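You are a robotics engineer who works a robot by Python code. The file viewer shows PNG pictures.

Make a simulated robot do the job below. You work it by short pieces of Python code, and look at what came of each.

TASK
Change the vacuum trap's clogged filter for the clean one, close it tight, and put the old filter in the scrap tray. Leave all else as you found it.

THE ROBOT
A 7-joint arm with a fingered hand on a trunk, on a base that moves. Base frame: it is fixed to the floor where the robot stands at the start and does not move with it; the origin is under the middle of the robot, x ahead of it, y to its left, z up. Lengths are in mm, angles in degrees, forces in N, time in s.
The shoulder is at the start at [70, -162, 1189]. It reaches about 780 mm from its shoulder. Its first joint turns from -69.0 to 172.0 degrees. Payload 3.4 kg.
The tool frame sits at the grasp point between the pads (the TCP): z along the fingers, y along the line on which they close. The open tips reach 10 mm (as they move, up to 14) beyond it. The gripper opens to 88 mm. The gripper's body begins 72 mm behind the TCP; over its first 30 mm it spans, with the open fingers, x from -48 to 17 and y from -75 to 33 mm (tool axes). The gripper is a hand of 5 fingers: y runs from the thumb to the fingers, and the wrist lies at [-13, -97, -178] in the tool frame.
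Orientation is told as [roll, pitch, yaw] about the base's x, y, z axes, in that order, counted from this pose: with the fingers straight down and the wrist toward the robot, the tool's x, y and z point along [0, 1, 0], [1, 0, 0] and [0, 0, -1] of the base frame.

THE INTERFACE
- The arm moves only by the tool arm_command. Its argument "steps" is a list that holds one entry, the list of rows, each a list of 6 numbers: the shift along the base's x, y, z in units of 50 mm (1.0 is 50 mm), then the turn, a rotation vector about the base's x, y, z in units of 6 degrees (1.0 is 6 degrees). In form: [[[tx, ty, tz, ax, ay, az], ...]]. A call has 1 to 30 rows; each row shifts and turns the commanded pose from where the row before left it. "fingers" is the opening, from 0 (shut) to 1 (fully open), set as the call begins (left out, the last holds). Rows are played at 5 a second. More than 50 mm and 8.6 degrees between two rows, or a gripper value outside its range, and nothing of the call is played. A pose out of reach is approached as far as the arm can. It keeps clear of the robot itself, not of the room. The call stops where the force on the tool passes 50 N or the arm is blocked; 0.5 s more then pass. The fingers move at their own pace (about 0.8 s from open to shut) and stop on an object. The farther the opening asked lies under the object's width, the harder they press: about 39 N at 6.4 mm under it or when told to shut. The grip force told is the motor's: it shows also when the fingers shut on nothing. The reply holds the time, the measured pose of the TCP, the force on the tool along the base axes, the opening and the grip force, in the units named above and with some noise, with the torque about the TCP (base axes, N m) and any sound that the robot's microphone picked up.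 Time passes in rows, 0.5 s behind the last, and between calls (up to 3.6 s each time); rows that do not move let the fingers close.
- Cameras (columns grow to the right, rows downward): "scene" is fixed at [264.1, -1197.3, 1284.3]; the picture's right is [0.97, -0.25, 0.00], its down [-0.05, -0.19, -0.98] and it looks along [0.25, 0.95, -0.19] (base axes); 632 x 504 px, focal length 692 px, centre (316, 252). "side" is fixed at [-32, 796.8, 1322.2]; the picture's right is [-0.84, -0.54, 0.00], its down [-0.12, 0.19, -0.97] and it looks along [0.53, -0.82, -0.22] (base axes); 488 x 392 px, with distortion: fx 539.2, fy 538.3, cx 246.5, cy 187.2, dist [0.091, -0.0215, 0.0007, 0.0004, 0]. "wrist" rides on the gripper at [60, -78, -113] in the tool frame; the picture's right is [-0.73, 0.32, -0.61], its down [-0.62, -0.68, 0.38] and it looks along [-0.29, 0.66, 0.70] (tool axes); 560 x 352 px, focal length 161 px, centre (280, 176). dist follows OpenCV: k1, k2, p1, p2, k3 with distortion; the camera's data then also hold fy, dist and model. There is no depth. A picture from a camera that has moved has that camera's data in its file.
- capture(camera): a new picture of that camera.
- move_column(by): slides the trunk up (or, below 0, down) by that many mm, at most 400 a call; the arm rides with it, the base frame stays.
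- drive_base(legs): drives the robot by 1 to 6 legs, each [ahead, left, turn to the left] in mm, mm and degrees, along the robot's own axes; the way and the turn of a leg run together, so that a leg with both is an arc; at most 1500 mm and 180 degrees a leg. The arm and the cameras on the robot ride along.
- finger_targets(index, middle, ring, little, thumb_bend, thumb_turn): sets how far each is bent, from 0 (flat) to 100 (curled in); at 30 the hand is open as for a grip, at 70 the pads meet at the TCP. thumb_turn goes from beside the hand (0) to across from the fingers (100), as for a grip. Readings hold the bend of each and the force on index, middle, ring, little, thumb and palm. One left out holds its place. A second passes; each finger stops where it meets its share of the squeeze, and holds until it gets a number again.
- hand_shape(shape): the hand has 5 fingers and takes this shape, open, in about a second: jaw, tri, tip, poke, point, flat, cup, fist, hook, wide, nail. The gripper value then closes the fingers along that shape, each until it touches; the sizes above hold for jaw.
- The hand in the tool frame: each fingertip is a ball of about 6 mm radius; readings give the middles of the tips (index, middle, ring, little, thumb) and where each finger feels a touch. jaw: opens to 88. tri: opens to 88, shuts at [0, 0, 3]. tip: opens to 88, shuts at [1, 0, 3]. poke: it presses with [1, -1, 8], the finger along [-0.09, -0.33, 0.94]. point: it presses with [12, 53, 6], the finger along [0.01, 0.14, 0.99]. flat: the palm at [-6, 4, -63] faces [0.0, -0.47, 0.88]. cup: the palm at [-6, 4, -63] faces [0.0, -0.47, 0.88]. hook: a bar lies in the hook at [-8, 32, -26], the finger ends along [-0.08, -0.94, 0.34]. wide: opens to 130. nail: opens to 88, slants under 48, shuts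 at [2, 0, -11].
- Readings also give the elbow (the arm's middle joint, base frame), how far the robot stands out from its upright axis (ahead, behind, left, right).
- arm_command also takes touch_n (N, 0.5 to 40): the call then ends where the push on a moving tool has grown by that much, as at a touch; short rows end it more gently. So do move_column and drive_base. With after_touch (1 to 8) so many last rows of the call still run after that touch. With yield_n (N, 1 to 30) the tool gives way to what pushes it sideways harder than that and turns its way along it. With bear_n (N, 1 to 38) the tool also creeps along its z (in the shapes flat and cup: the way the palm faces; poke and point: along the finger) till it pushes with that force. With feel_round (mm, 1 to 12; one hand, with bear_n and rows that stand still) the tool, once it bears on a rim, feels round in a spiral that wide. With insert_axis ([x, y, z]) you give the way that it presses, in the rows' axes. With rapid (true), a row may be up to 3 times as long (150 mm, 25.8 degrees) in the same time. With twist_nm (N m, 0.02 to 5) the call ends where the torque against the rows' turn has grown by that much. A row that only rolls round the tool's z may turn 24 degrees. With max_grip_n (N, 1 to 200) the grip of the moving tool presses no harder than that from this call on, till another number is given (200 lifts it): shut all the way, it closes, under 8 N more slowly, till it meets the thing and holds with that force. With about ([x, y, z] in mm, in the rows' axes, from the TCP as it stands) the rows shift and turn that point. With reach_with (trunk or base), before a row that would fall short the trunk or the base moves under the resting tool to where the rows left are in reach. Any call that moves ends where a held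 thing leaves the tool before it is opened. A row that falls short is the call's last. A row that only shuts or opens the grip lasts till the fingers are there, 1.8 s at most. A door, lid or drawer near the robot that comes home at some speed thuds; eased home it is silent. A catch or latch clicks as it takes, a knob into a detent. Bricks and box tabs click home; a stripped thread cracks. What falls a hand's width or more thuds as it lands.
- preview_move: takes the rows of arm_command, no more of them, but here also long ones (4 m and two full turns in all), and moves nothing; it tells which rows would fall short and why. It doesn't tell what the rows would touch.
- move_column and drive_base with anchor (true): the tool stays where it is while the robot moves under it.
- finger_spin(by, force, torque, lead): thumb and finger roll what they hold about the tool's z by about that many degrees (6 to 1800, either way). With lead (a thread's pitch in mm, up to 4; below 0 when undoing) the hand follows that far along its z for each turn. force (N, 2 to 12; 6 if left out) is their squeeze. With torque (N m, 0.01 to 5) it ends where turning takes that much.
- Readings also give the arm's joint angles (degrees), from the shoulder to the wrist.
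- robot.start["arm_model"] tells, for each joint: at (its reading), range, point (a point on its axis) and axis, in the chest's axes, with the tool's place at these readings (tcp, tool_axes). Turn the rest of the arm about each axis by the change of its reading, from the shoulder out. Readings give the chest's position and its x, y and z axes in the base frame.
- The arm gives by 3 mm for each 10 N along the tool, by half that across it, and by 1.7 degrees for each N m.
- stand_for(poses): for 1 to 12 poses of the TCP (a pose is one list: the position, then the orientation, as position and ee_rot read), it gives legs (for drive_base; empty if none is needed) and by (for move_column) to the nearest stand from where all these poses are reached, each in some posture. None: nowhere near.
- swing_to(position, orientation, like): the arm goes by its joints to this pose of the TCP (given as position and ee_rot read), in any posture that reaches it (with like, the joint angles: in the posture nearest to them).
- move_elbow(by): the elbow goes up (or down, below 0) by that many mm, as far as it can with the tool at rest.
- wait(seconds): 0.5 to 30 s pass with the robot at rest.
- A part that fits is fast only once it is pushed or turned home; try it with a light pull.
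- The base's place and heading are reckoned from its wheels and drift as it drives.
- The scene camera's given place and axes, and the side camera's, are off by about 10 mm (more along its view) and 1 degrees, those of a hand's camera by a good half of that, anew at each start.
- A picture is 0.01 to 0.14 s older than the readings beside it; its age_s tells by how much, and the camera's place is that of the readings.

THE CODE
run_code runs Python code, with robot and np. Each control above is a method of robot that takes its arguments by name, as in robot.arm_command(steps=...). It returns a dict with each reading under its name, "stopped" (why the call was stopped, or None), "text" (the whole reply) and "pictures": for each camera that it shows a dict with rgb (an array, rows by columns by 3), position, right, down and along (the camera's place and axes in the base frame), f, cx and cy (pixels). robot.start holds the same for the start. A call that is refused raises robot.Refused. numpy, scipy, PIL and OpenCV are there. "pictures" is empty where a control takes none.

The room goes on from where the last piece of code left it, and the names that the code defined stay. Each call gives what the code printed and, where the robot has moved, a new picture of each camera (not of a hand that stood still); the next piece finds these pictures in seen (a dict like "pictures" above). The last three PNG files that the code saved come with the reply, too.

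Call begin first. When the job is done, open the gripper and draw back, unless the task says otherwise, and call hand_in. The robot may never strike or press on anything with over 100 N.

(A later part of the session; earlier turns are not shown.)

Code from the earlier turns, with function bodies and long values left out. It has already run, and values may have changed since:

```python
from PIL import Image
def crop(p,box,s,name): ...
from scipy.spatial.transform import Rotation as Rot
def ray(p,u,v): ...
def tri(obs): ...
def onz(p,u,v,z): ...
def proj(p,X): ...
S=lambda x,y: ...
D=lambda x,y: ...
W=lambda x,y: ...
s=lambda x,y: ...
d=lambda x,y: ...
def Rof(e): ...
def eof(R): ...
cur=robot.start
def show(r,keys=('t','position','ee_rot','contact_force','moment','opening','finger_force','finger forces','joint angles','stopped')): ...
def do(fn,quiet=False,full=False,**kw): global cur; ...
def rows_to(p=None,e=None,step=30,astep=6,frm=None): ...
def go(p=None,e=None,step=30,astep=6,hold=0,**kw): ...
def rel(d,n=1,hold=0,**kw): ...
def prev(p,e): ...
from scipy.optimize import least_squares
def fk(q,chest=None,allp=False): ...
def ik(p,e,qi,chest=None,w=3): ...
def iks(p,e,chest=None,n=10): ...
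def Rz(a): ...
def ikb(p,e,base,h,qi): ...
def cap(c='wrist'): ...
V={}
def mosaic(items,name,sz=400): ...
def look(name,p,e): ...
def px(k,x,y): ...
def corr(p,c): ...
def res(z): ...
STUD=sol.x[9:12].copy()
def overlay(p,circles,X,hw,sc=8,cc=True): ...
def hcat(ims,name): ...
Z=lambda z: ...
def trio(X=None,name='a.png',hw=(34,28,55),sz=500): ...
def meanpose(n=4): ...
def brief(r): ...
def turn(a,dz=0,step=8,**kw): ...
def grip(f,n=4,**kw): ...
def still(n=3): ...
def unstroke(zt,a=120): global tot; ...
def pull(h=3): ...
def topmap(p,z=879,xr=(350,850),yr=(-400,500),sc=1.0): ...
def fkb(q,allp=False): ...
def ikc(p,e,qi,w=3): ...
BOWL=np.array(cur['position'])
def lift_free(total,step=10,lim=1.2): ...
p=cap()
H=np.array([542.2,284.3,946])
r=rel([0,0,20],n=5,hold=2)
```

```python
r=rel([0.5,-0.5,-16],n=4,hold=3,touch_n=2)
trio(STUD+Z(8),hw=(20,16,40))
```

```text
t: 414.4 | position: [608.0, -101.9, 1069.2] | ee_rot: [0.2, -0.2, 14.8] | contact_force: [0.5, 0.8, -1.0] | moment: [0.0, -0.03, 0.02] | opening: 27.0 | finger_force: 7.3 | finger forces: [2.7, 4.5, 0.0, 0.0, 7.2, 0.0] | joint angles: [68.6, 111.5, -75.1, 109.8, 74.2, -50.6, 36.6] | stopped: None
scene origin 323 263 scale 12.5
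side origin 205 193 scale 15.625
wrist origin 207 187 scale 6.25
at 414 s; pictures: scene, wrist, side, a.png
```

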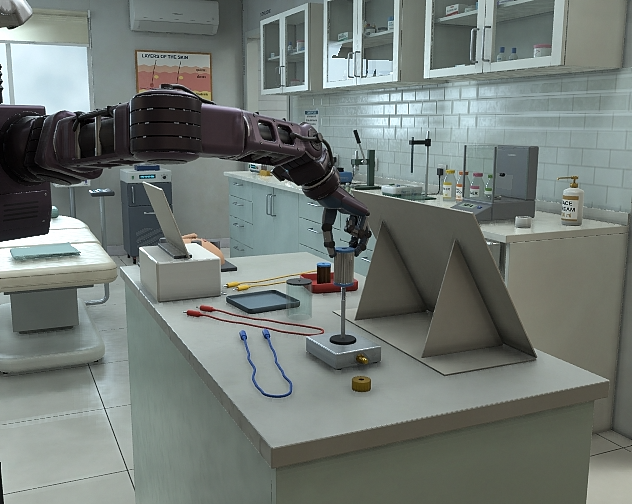

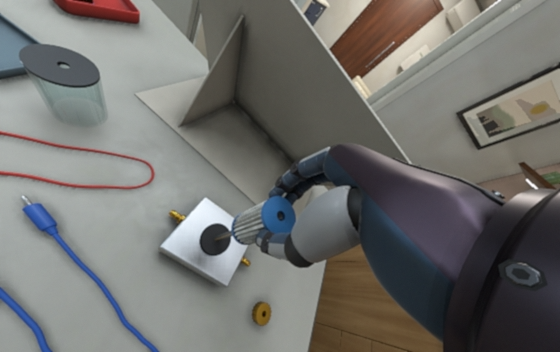

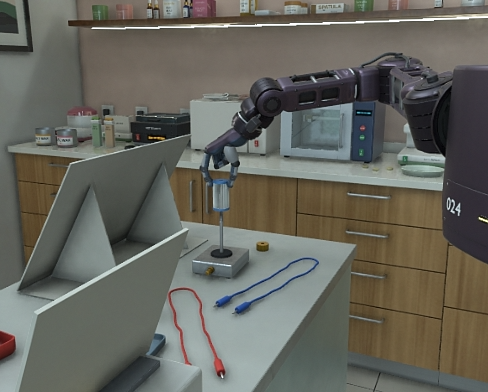

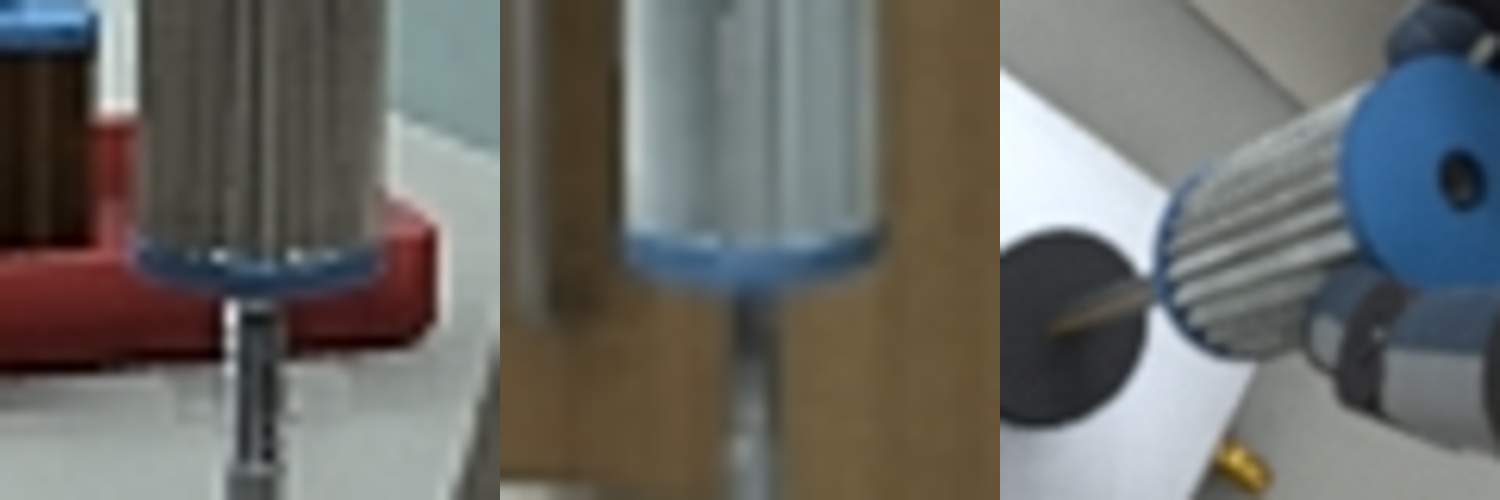

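```python
def sink(total,step=8,lim=1.2,tn=2.5):
    done=0;side=np.zeros(2)
    while done<total-1e-6:
        s_=min(step,total-done)
        r=rel([side[0],side[1],-s_],n=4,hold=3,touch_n=tn,quiet=True);f=np.array(r.get('mean force',r['contact_force']));print(r['position'],f,r['opening'],(r['stopped'] or '')[:30])
        if r['stopped'] or f[2]>3: return r
        side=np.where(abs(f[:2])>lim,np.sign(f[:2])*0.75,0);done+=s_
    return r
sink(40)
trio(STUD-Z(5),hw=(45,36,65))
```

```text
[606.1, -103.0, 1060.6] [ 0.13 -0.29 -0.06] 27.0 
[606.9, -102.1, 1052.2] [ 0.32  0.09 -0.33] 27.0 
[605.2, -102.4, 1046.4] [ 0.03  0.03 -0.09] 26.0 
[607.2, -102.3, 1038.7] [-0.16  0.17 -0.18] 26.0 
[607.3, -102.1, 1029.0] [-0.02 -0.13 -0.48] 26.8 
scene origin 298 246 scale 5.556
side origin 185 179 scale 6.944
wrist origin 193 158 scale 3.846
at 423 s; pictures: scene, wrist, side, a.png
```

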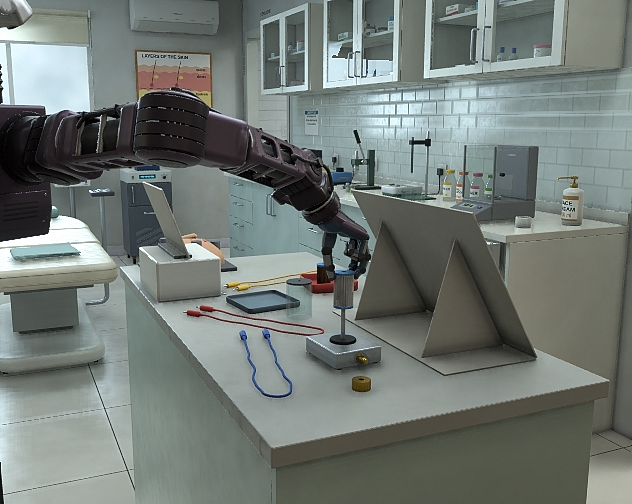

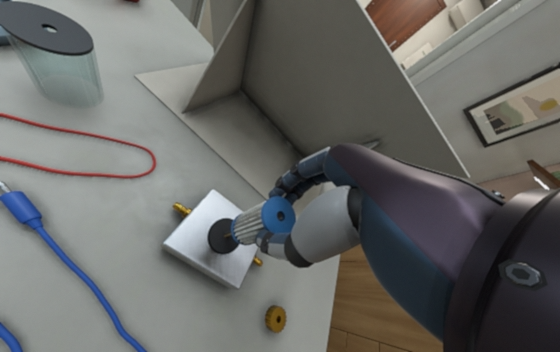

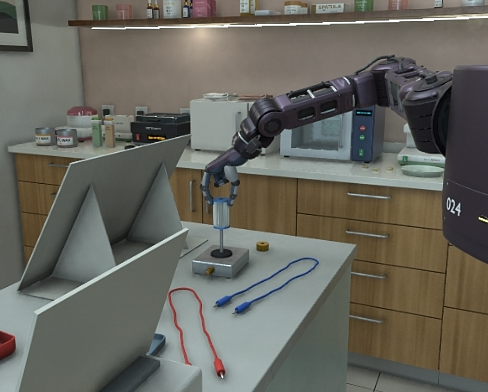

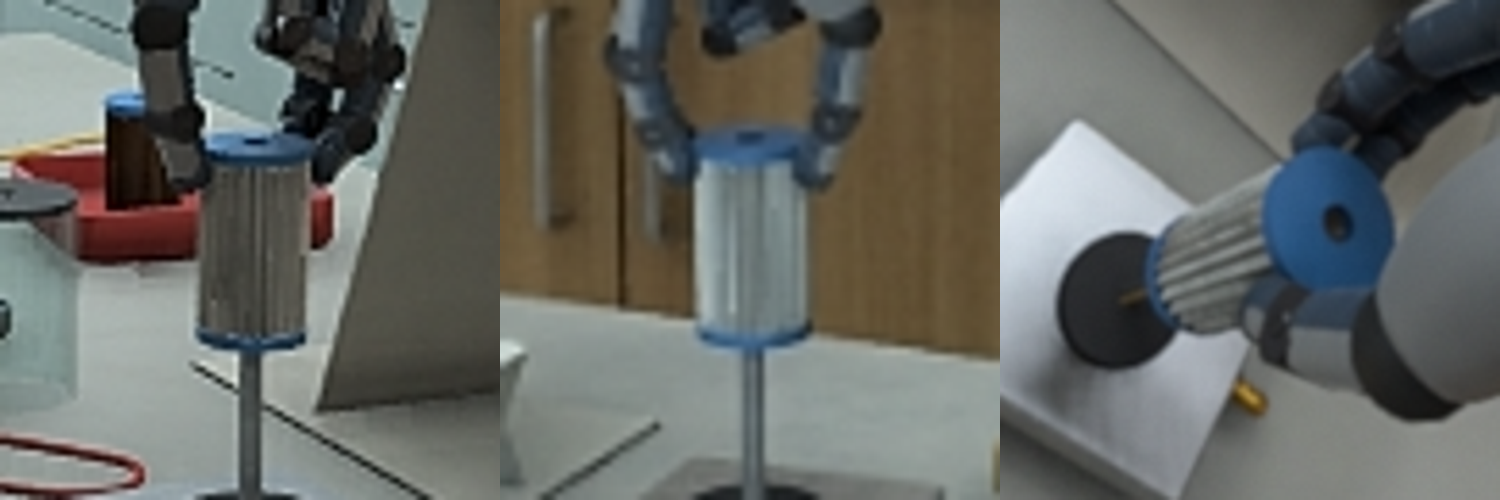

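```python
brief(rel([-1,1,0],hold=1,quiet=True))
r=sink(66,step=6)
trio(STUD-Z(35),hw=(45,36,65))
```

```text
[606.1, -100.1, 1030.3] [0.2, -0.2, 14.8] F [-0.6, -0.6, -0.6] M [-0.01, 0.01, 0.03] op 26.8 [2.6, 4.1, 0.1, 0.0, 6.7, 0.0]  []
[607.1, -101.0, 1023.1] [ 0.77  0.09 -0.38] 26.6 
[605.3, -101.6, 1016.8] [ 0.01 -0.29 -0.15] 26.6 
[605.7, -100.8, 1010.7] [ 0.46 -0.36 -0.44] 26.6 
[606.5, -101.6, 1005.6] [ 0.44 -0.46 -0.21] 26.6 
[605.5, -100.8, 998.4] [ 0.48 -0.04 -0.46] 26.5 
[605.6, -100.1, 992.8] [ 2.04 -0.85  0.01] 25.8 
[607.1, -100.2, 987.5] [ 0.42  0.24 -0.21] 25.2 
[607.1, -101.4, 980.7] [0.08 0.21 0.28] 26.7 
[608.2, -101.7, 977.0] [ 0.74 -0.03 -0.12] 26.7 
[606.5, -100.4, 972.5] [-0.4  1.   1.1] 25.7 stopped in row 5: the force on
scene origin 298 263 scale 5.556
side origin 185 192 scale 6.944
wrist origin 211 154 scale 3.846
at 439 s; pictures: scene, wrist, side, a.png
```

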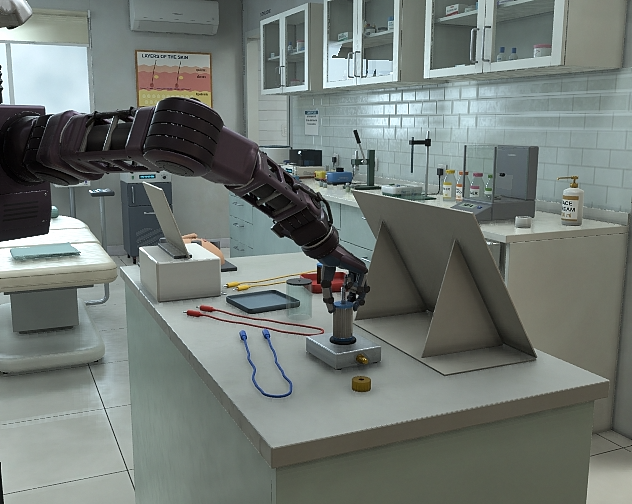

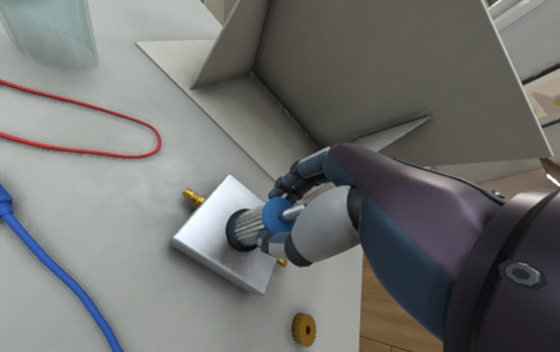

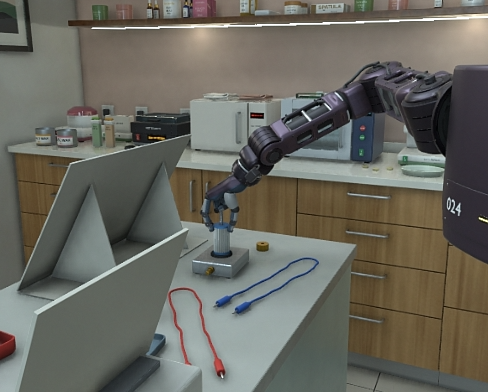

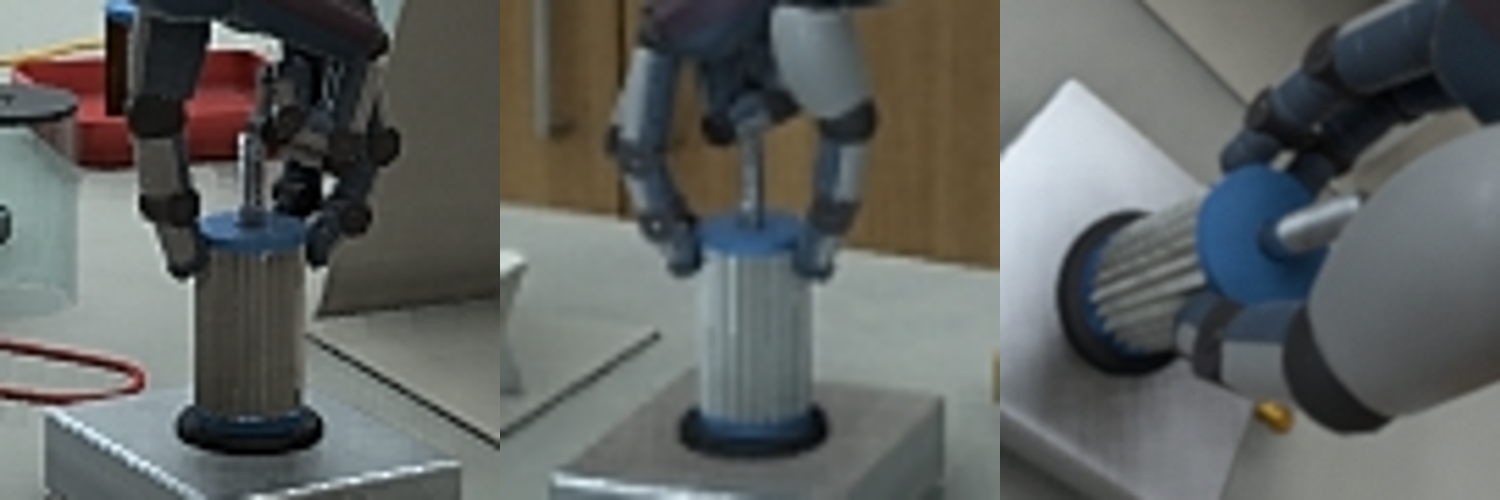

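```python
brief(grip(0.6,5))
r=rel([0,0,75],n=8,touch_n=3)
trio(STUD-Z(35),hw=(45,36,65),name='b.png')
go([595,150,1045],[0,0,33],step=22,quiet=True,fingers=0.86)
# bowl centre: gripped 2.3 mm toward the thumb
Bc=BOWL[:2]-2.3*np.array([np.cos(np.radians(35)),np.sin(np.radians(35))])
go([Bc[0],Bc[1],985],[0,0,35],step=15,hold=2,quiet=True);V['w1']=cap()
go([Bc[0],Bc[1],946.5],[0,0,35],step=8,hold=2,touch_n=2.5);V['w2']=cap()
B3=np.array([Bc[0],Bc[1],957.5])
hcat([overlay(V[k],[(B3,4,'red'),(B3,27.5,'red'),(B3-Z(76),27.5,'lime')],B3-Z(20),50,sc=7) for k in('w1','w2')],'a.png')
```

```text
[606.6, -99.7, 972.3] [0.2, -0.2, 14.8] F [0.2, -0.3, -0.1] M [0.0, 0.02, -0.01] op 54.8 [0.0, 0.1, 0.0, 0.1, 0.0, 0.0]  []
t: 445.0 | position: [607.3, -98.6, 1046.4] | ee_rot: [0.2, -0.2, 14.8] | contact_force: [-0.7, 0.3, 1.0] | moment: [0.0, 0.02, 0.02] | opening: 55.1 | finger_force: 0.1 | finger forces: [0.0, 0.0, 0.0, 0.1, 0.0, 0.0] | joint angles: [64.9, 110.8, -77.0, 110.0, 71.0, -45.8, 40.4] | stopped: None
scene origin 298 263 scale 5.556
side origin 185 192 scale 6.944
wrist origin 176 166 scale 3.846
t: 452.3 | position: [600.6, 163.5, 946.6] | ee_rot: [0.1, 0.1, 35.1] | contact_force: [0.1, 0.2, 0.7] | moment: [-0.03, 0.02, -0.01] | opening: 77.0 | finger_force: 0.1 | finger forces: [0.1, 0.0, 0.0, 0.0, 0.0, 0.1] | joint angles: [59.9, 69.5, -74.4, 101.9, 48.3, -53.7, 52.4] | stopped: None
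at 452 s; pictures: scene, wrist, side, b.png, a.png
```

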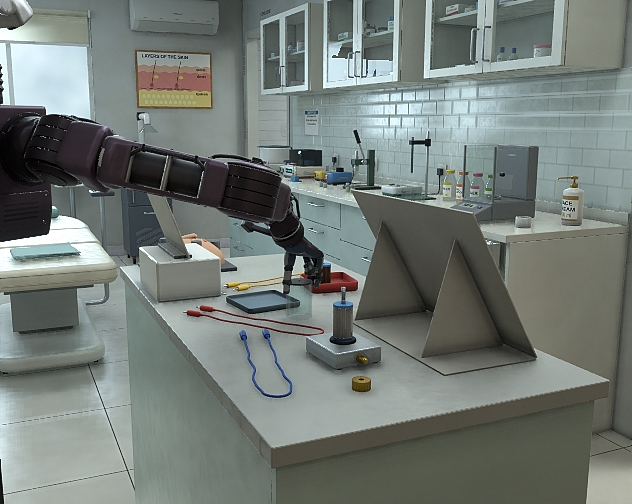

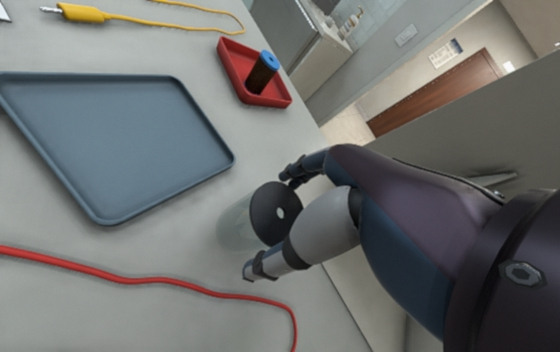

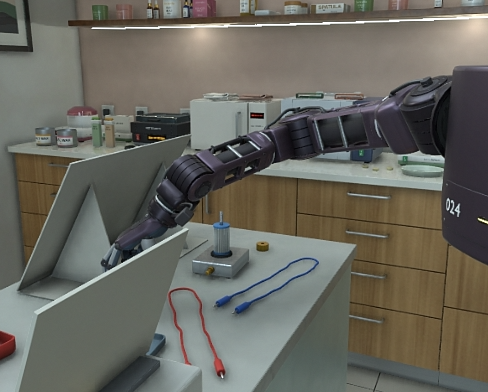

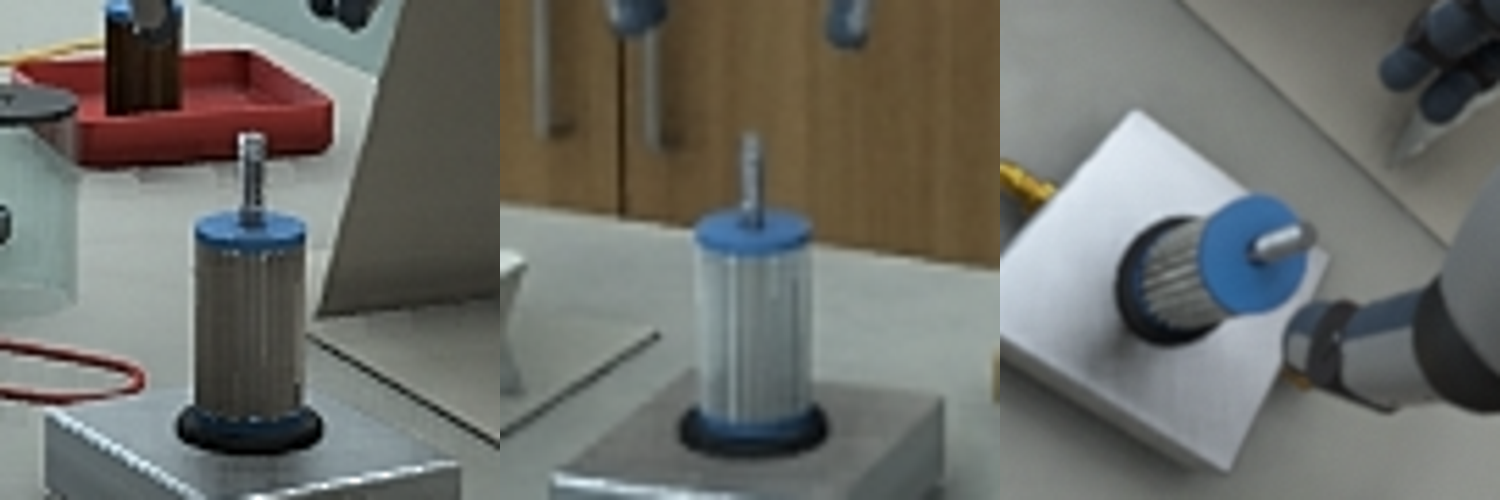

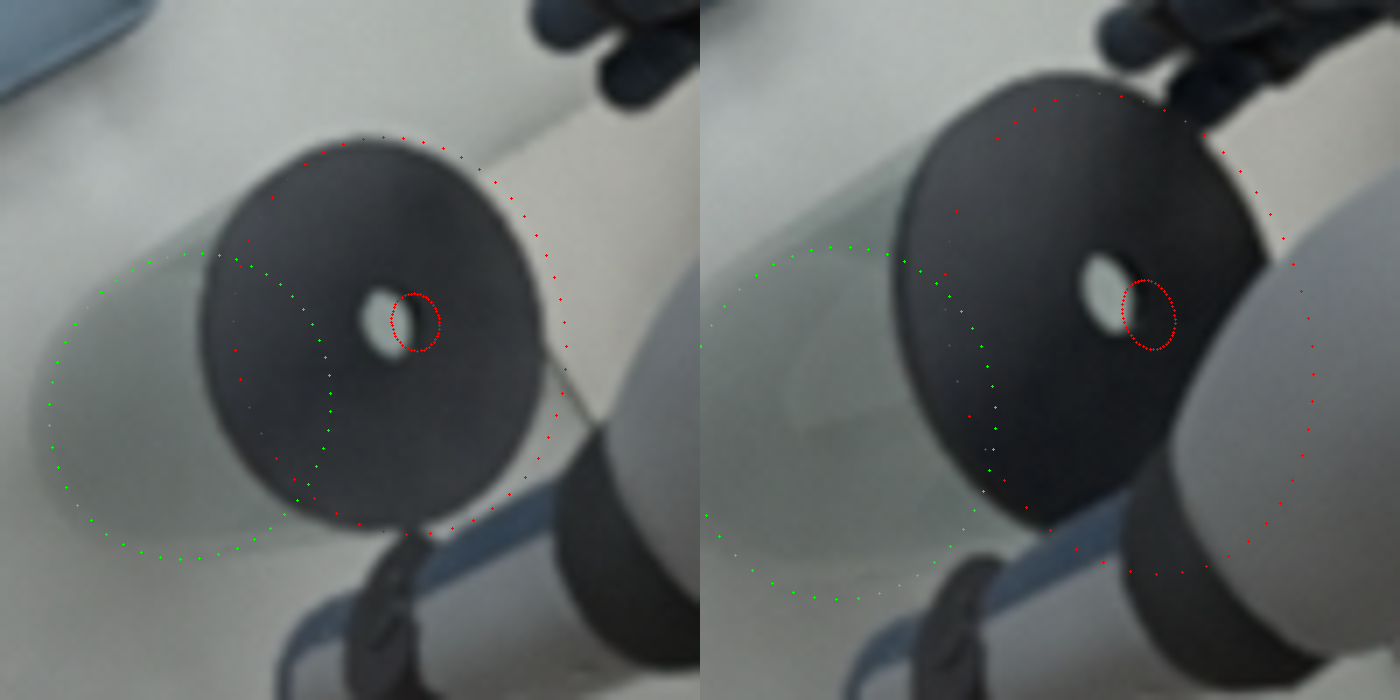

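```python
r=grip(0,8,max_grip_n=8);brief(r)
r=grip(0,4,max_grip_n=12);brief(r);print(r['fingertips'],r.get('touch'),r['mean force'])
r=rel([0,0,20],n=5,hold=2);V['w3']=cap()
hcat([Image.fromarray(V[k]['rgb']).crop((205,165,315,275)).resize((600,600),Image.BICUBIC) for k in('bowl_seated','w3')],'b.png')
go([598,160,1090],[0,0,35],step=18,quiet=True)
go([607.5,-102.5,1090],[0,0,15],step=20,hold=2)
trio(STUD+Z(35),hw=(45,36,75))
```

```text
[600.7, 163.4, 946.5] [0.1, 0.2, 35.1] F [0.2, 0.3, 0.0] M [-0.02, 0.0, 0.02] op 46.6 [4.1, 3.6, 0.0, 0.0, 7.5, 0.0]  []
[600.7, 163.4, 946.6] [0.1, 0.2, 35.1] F [0.4, 0.1, 0.1] M [-0.04, -0.01, 0.0] op 46.3 [5.2, 5.2, 0.0, 0.1, 10.3, 0.1]  []
[[7.3, 29.2, 2.4], [-6.4, 26.6, 2.6], [-21.0, -4.6, -55.6], [-31.2, -5.4, -58.8], [-0.2, -30.6, 3.4]] [[7.1, 25.3, 3.5], [-6.0, 24.9, 2.8], None, None, [0.5, -27.6, 2.7]] [0.04, -0.05, 0.08]
t: 457.5 | position: [600.1, 161.6, 966.7] | ee_rot: [0.1, 0.1, 35.1] | contact_force: [-0.5, -0.2, -0.4] | moment: [-0.05, 0.0, 0.02] | opening: 46.3 | finger_force: 12.6 | finger forces: [5.4, 5.3, 0.0, 0.0, 10.5, 0.0] | joint angles: [61.7, 70.5, -73.2, 103.4, 50.5, -56.2, 51.0] | stopped: None
t: 462.7 | position: [606.6, -103.6, 1089.8] | ee_rot: [0.0, -0.4, 14.9] | contact_force: [-0.8, 0.2, -1.0] | moment: [-0.02, -0.02, 0.03] | opening: 46.0 | finger_force: 11.9 | finger forces: [5.4, 5.2, 0.0, 0.0, 10.4, 0.0] | joint angles: [70.6, 111.9, -71.8, 109.6, 76.7, -55.1, 34.0] | stopped: None
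scene origin 298 223 scale 5.556
side origin 185 160 scale 6.944
wrist origin 174 150 scale 3.333
at 463 s; pictures: scene, wrist, side, b.png, a.png
```

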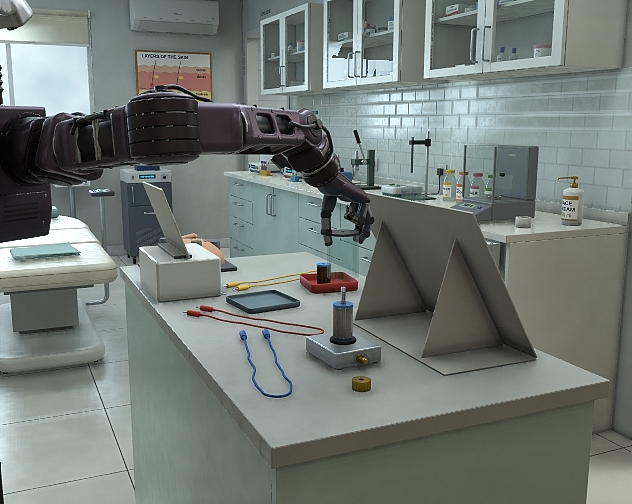

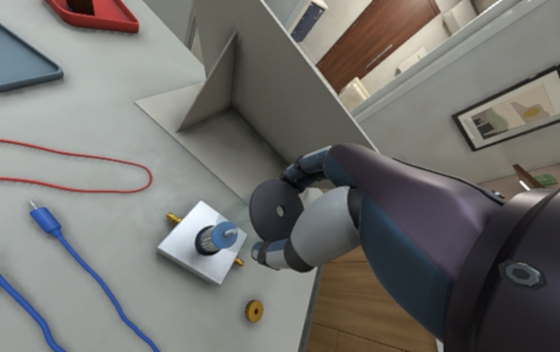

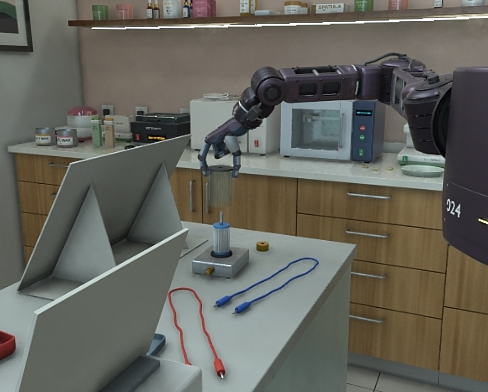

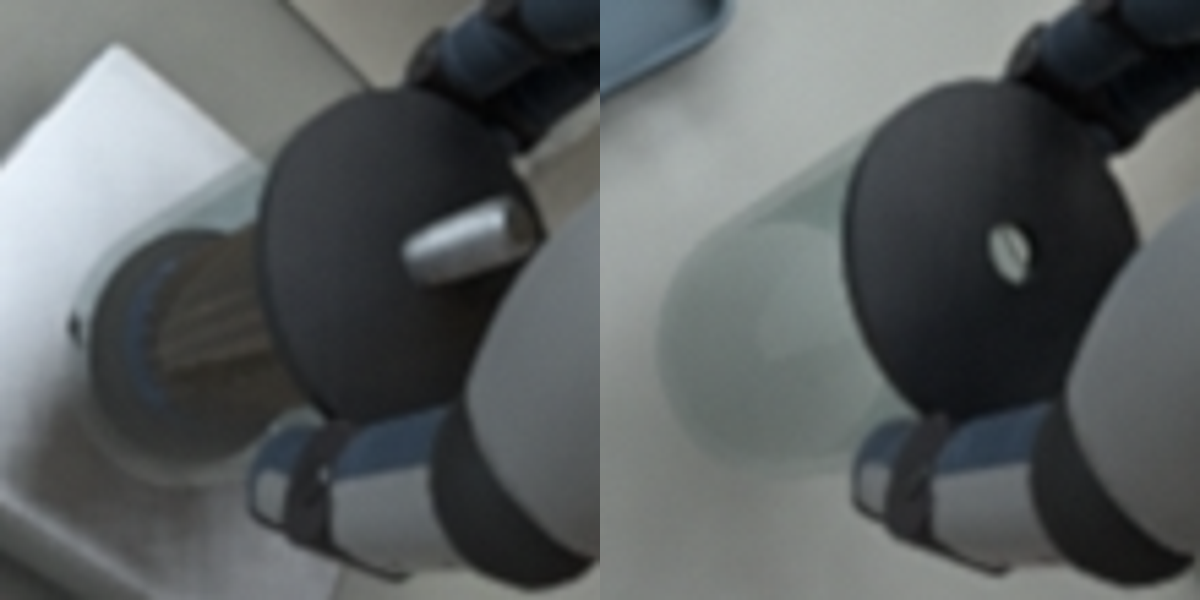

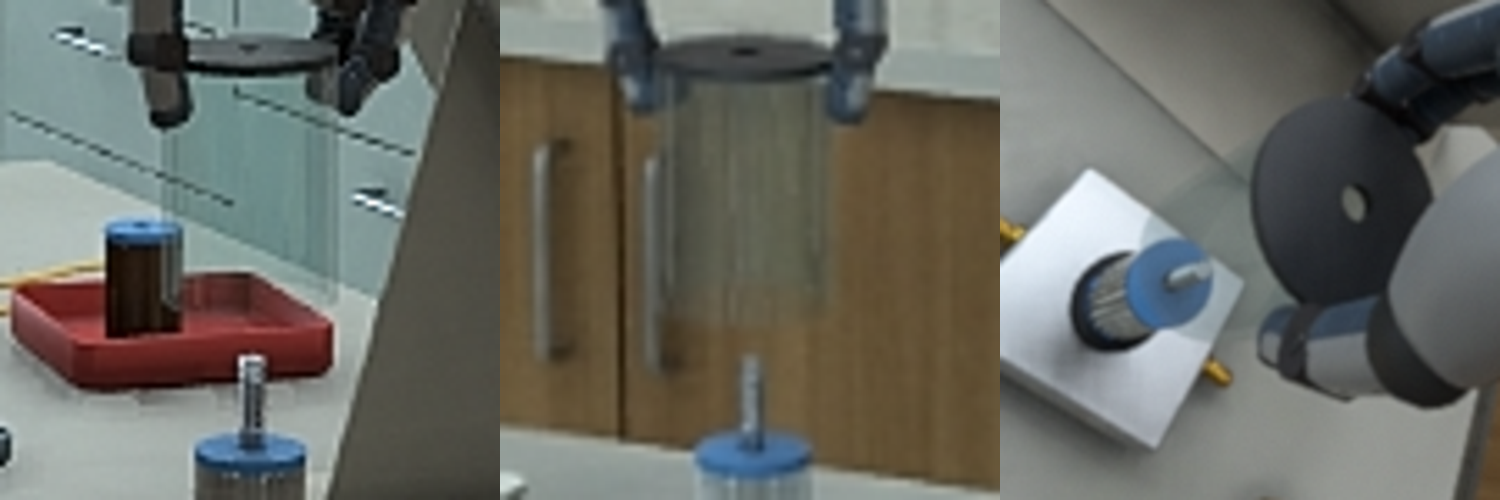

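```python
brief(rel([0,-2,0],hold=1,quiet=True))
r=rel([0,0,-84],n=14,hold=3,touch_n=2)
trio(STUD+Z(3),hw=(24,20,40))
```

```text
[608.5, -105.3, 1091.1] [0.0, -0.4, 14.9] F [-0.2, 0.3, 0.6] M [-0.01, 0.0, 0.02] op 46.0 [5.4, 5.1, 0.0, 0.0, 10.4, 0.1]  []
t: 467.8 | position: [606.8, -104.5, 1007.6] | ee_rot: [0.0, -0.4, 14.9] | contact_force: [0.0, 0.3, -0.7] | moment: [-0.03, 0.03, -0.03] | opening: 46.0 | finger_force: 11.8 | finger forces: [5.6, 5.0, 0.0, 0.1, 10.1, 0.0] | joint angles: [69.4, 109.3, -87.7, 108.8, 64.6, -40.6, 43.4] | stopped: None
scene origin 319 262 scale 10.417
side origin 201 191 scale 12.5
wrist origin 236 174 scale 6.25
at 468 s; pictures: scene, wrist, side, a.png
```

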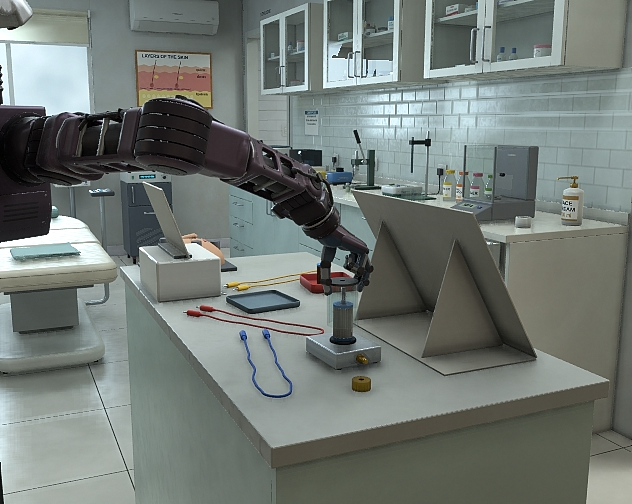

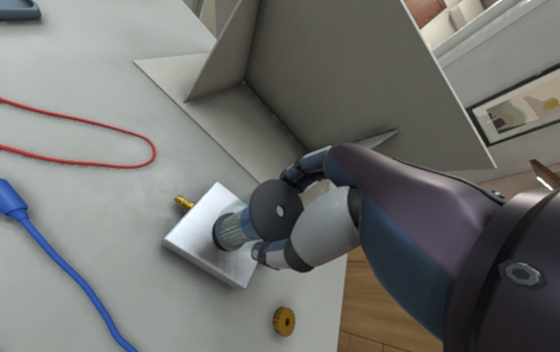

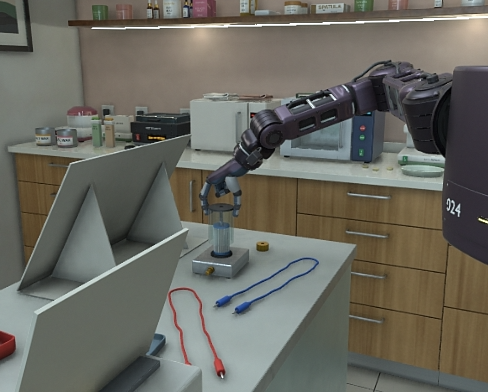

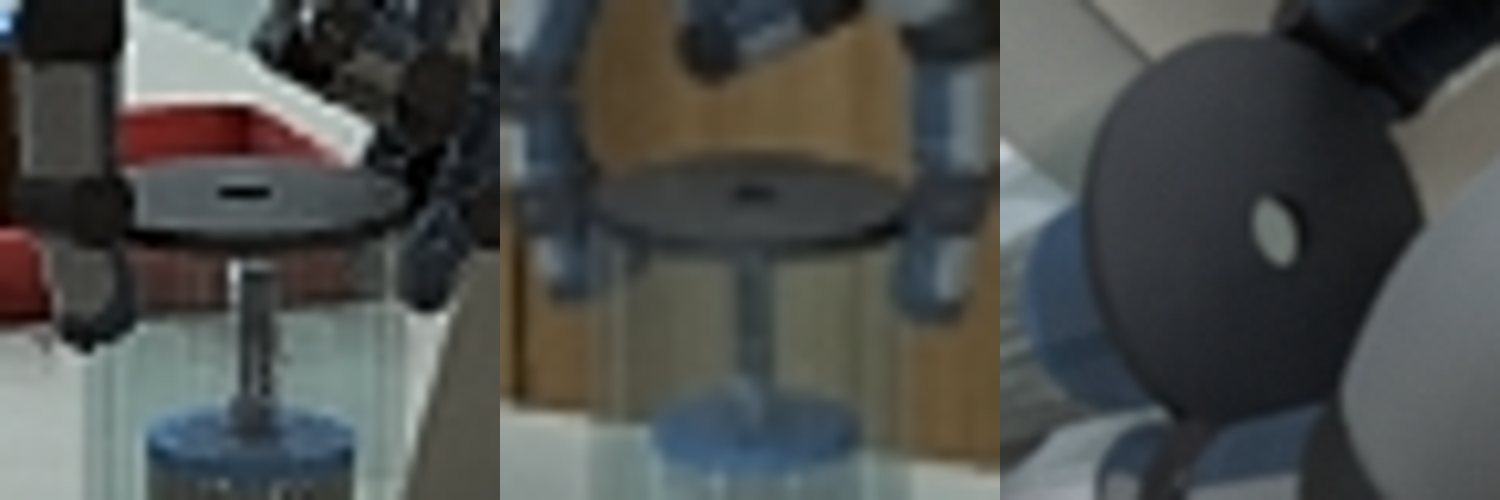

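```python
brief(rel([0.75,-1.25,0],hold=1,quiet=True))
r=sink(36,step=6)
trio(STUD-Z(35),hw=(45,36,65))
```

```text
[607.8, -106.0, 1007.0] [0.0, -0.4, 14.9] F [0.1, -0.2, -0.6] M [0.02, 0.01, -0.02] op 46.0 [5.5, 5.1, 0.0, 0.0, 10.2, 0.0]  []
[608.6, -106.4, 1001.1] [ 0.2  -0.16 -0.77] 46.0 
[607.4, -106.4, 994.4] [-0.11 -0.42 -0.59] 46.0 
[608.1, -107.8, 989.5] [-0.07  0.   -0.47] 46.0 
[607.2, -105.8, 983.6] [ 0.44 -0.18 -0.51] 46.0 
[607.6, -106.3, 975.9] [ 0.06 -0.05 -0.22] 46.0 
[607.5, -106.0, 975.7] [ 0.4 -1.5  1.3] 45.4 stopped in row 3: the force on
scene origin 298 263 scale 5.556
side origin 185 192 scale 6.944
wrist origin 203 150 scale 3.846
at 478 s; pictures: scene, wrist, side, a.png
```

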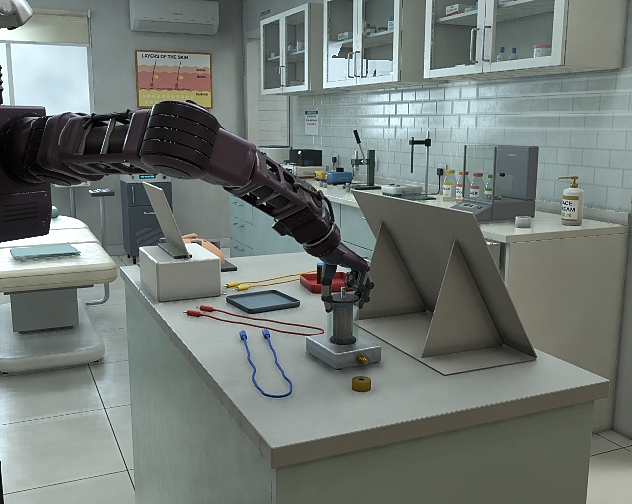

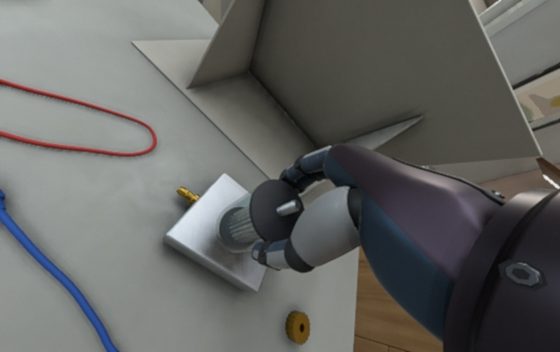

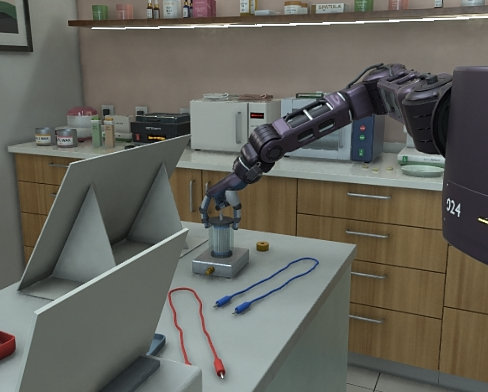

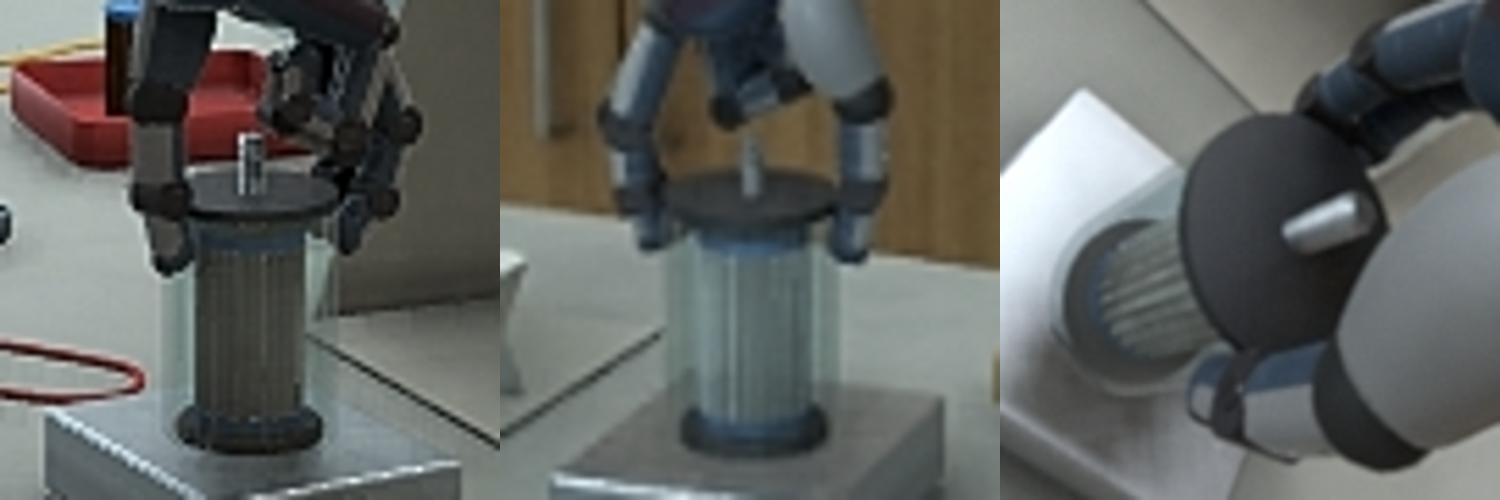

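```python
brief(grip(0.86,5))
r=rel([0,0,72],n=8,touch_n=3)
trio(STUD-Z(35),hw=(45,36,65))
r=do('hand_shape',shape='tip',quiet=True)
qa=np.array(cur['joint angles'])
def track(path,q):
    for p,e in path:
        A=np.array(cur['chest axes']).T;c=np.array(cur['chest position']);pl=A.T@(np.array(p,float)-c);Rt=A.T@Rof(e);qp=q.copy()
        def f(x):
            a,R=fk(x,[0,0,0]);return np.r_[a-pl,Rot.from_matrix(R@Rt.T).as_rotvec(degrees=True)*4,0.02*(x-qp)]
        q=least_squares(f,q).x
    return q
for y in (-20,-5,10,30,45):
    path=[(np.array([607,-104,1045])+(np.array([590,-250,1045])-[607,-104,1045])*t,[0,0,15+(y-15)*t]) for t in np.linspace(0,1,6)]+[([590,-250,z],[0,0,y]) for z in (1000,950,893)]
    print(y,np.round(track(path,qa)))
```

```text
[607.5, -105.9, 975.4] [0.0, -0.4, 14.9] F [0.8, 0.2, -0.3] M [0.01, -0.03, 0.02] op 77.0 [0.0, 0.1, 0.1, 0.0, 0.0, 0.0]  []
t: 482.8 | position: [608.3, -105.6, 1048.7] | ee_rot: [0.0, -0.4, 14.9] | contact_force: [-0.2, -0.1, 0.1] | moment: [-0.04, -0.02, -0.02] | opening: 77.0 | finger_force: 0.1 | finger forces: [0.1, 0.0, 0.0, 0.0, 0.1, 0.1] | joint angles: [68.5, 111.3, -79.1, 109.5, 71.7, -46.8, 37.9] | stopped: None
scene origin 298 263 scale 5.556
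side origin 185 192 scale 6.944
wrist origin 170 163 scale 3.846
-20 [  78.  109. -119.   95.   39.  -34.   88.]
-5 [  84.  112. -123.   91.   50.  -23.   61.]
10 [  78.  111. -121.   86.   89.  -12.   13.]
30 [ 106.  116. -130.   75.  118.  -32.  -44.]
45 [ 114.  114. -134.   66.  127.  -45.  -68.]
at 484 s; pictures: scene, wrist, side, a.png
```

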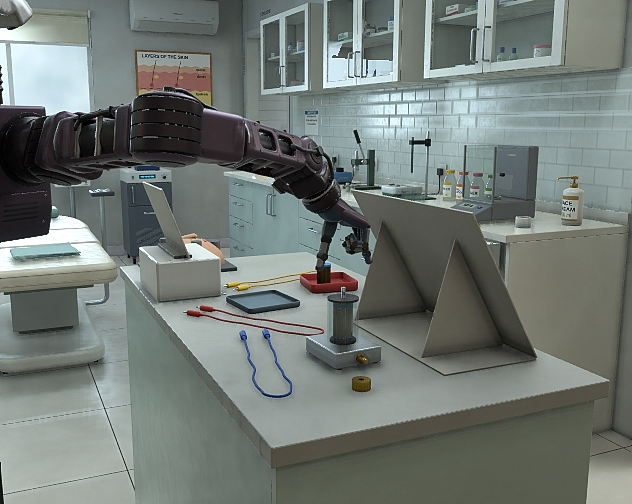

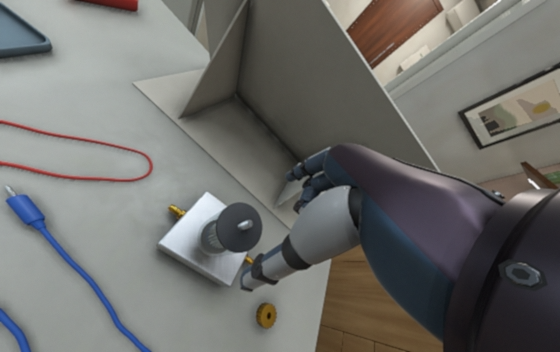

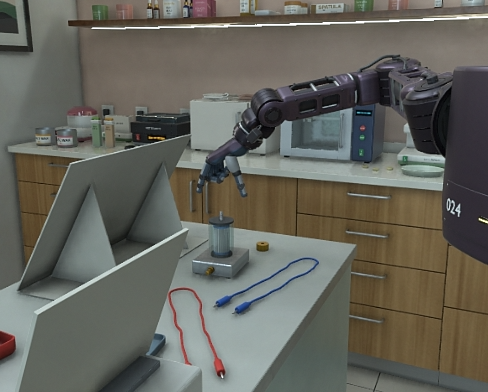

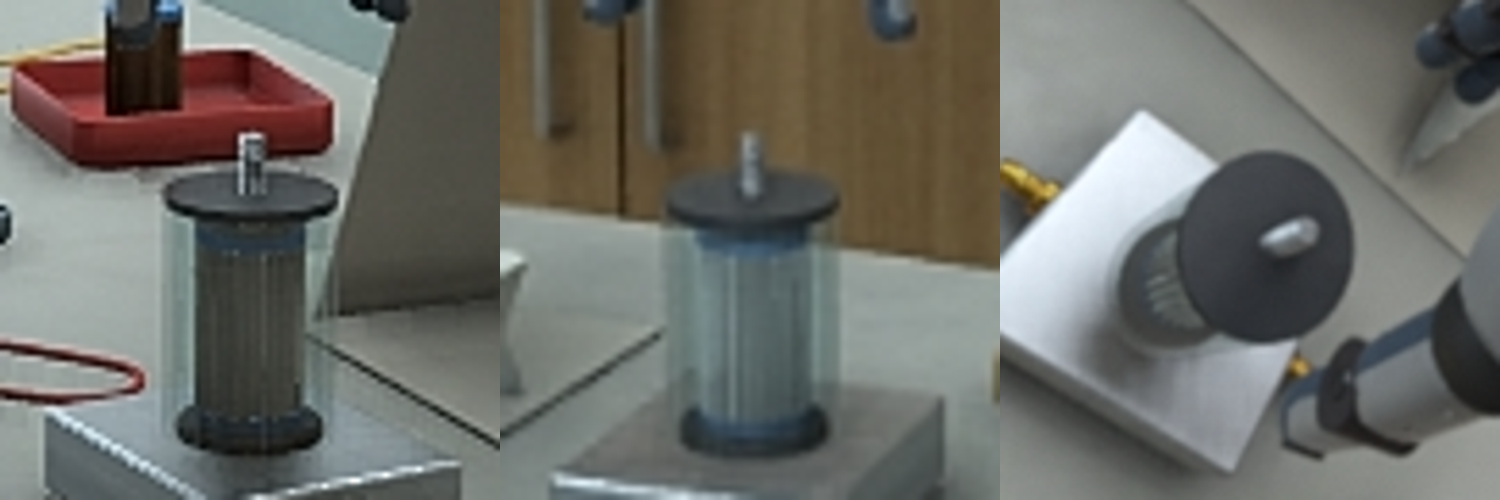

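```python
go([590,-250,1045],[0,0,35],step=20,quiet=True,fingers=0.48)
go([590,-250,925],[0,0,35],step=20,hold=2)
V['n1']=cap()
N3=np.array([590,-250.3,896.5])
hcat([overlay(V[k],[(N3,3,'red'),(N3,14.5,'red'),(N3-Z(15),14.5,'lime')],N3-Z(5),30,sc=10) for k in('n0','n1')],'b.png')
go([590,-250,893],[0,0,35],step=6,hold=2,touch_n=2)
trio()
```

```text
t: 487.8 | position: [587.7, -251.7, 923.5] | ee_rot: [-0.1, -0.2, 34.9] | contact_force: [0.2, -1.2, 0.3] | moment: [-0.03, -0.03, -0.01] | opening: 41.5 | finger_force: 0.1 | finger forces: [0.0, 0.0, 0.1, 0.0, 0.0, 0.0] | joint angles: [99.3, 116.0, -123.0, 76.3, 123.0, -35.9, -51.0] | stopped: None
t: 489.6 | position: [590.6, -249.5, 893.7] | ee_rot: [0.2, 0.4, 34.8] | contact_force: [-0.1, 0.4, 0.1] | moment: [0.01, -0.01, -0.01] | opening: 41.5 | finger_force: 0.0 | finger forces: [0.0, 0.1, 0.0, 0.0, 0.1, 0.1] | joint angles: [106.1, 113.9, -132.7, 72.3, 125.8, -33.6, -54.7] | stopped: None
scene origin 327 346 scale 7.353
side origin 235 215 scale 8.929
wrist origin 223 161 scale 4.545
at 490 s; pictures: scene, wrist, side, b.png, a.png
```

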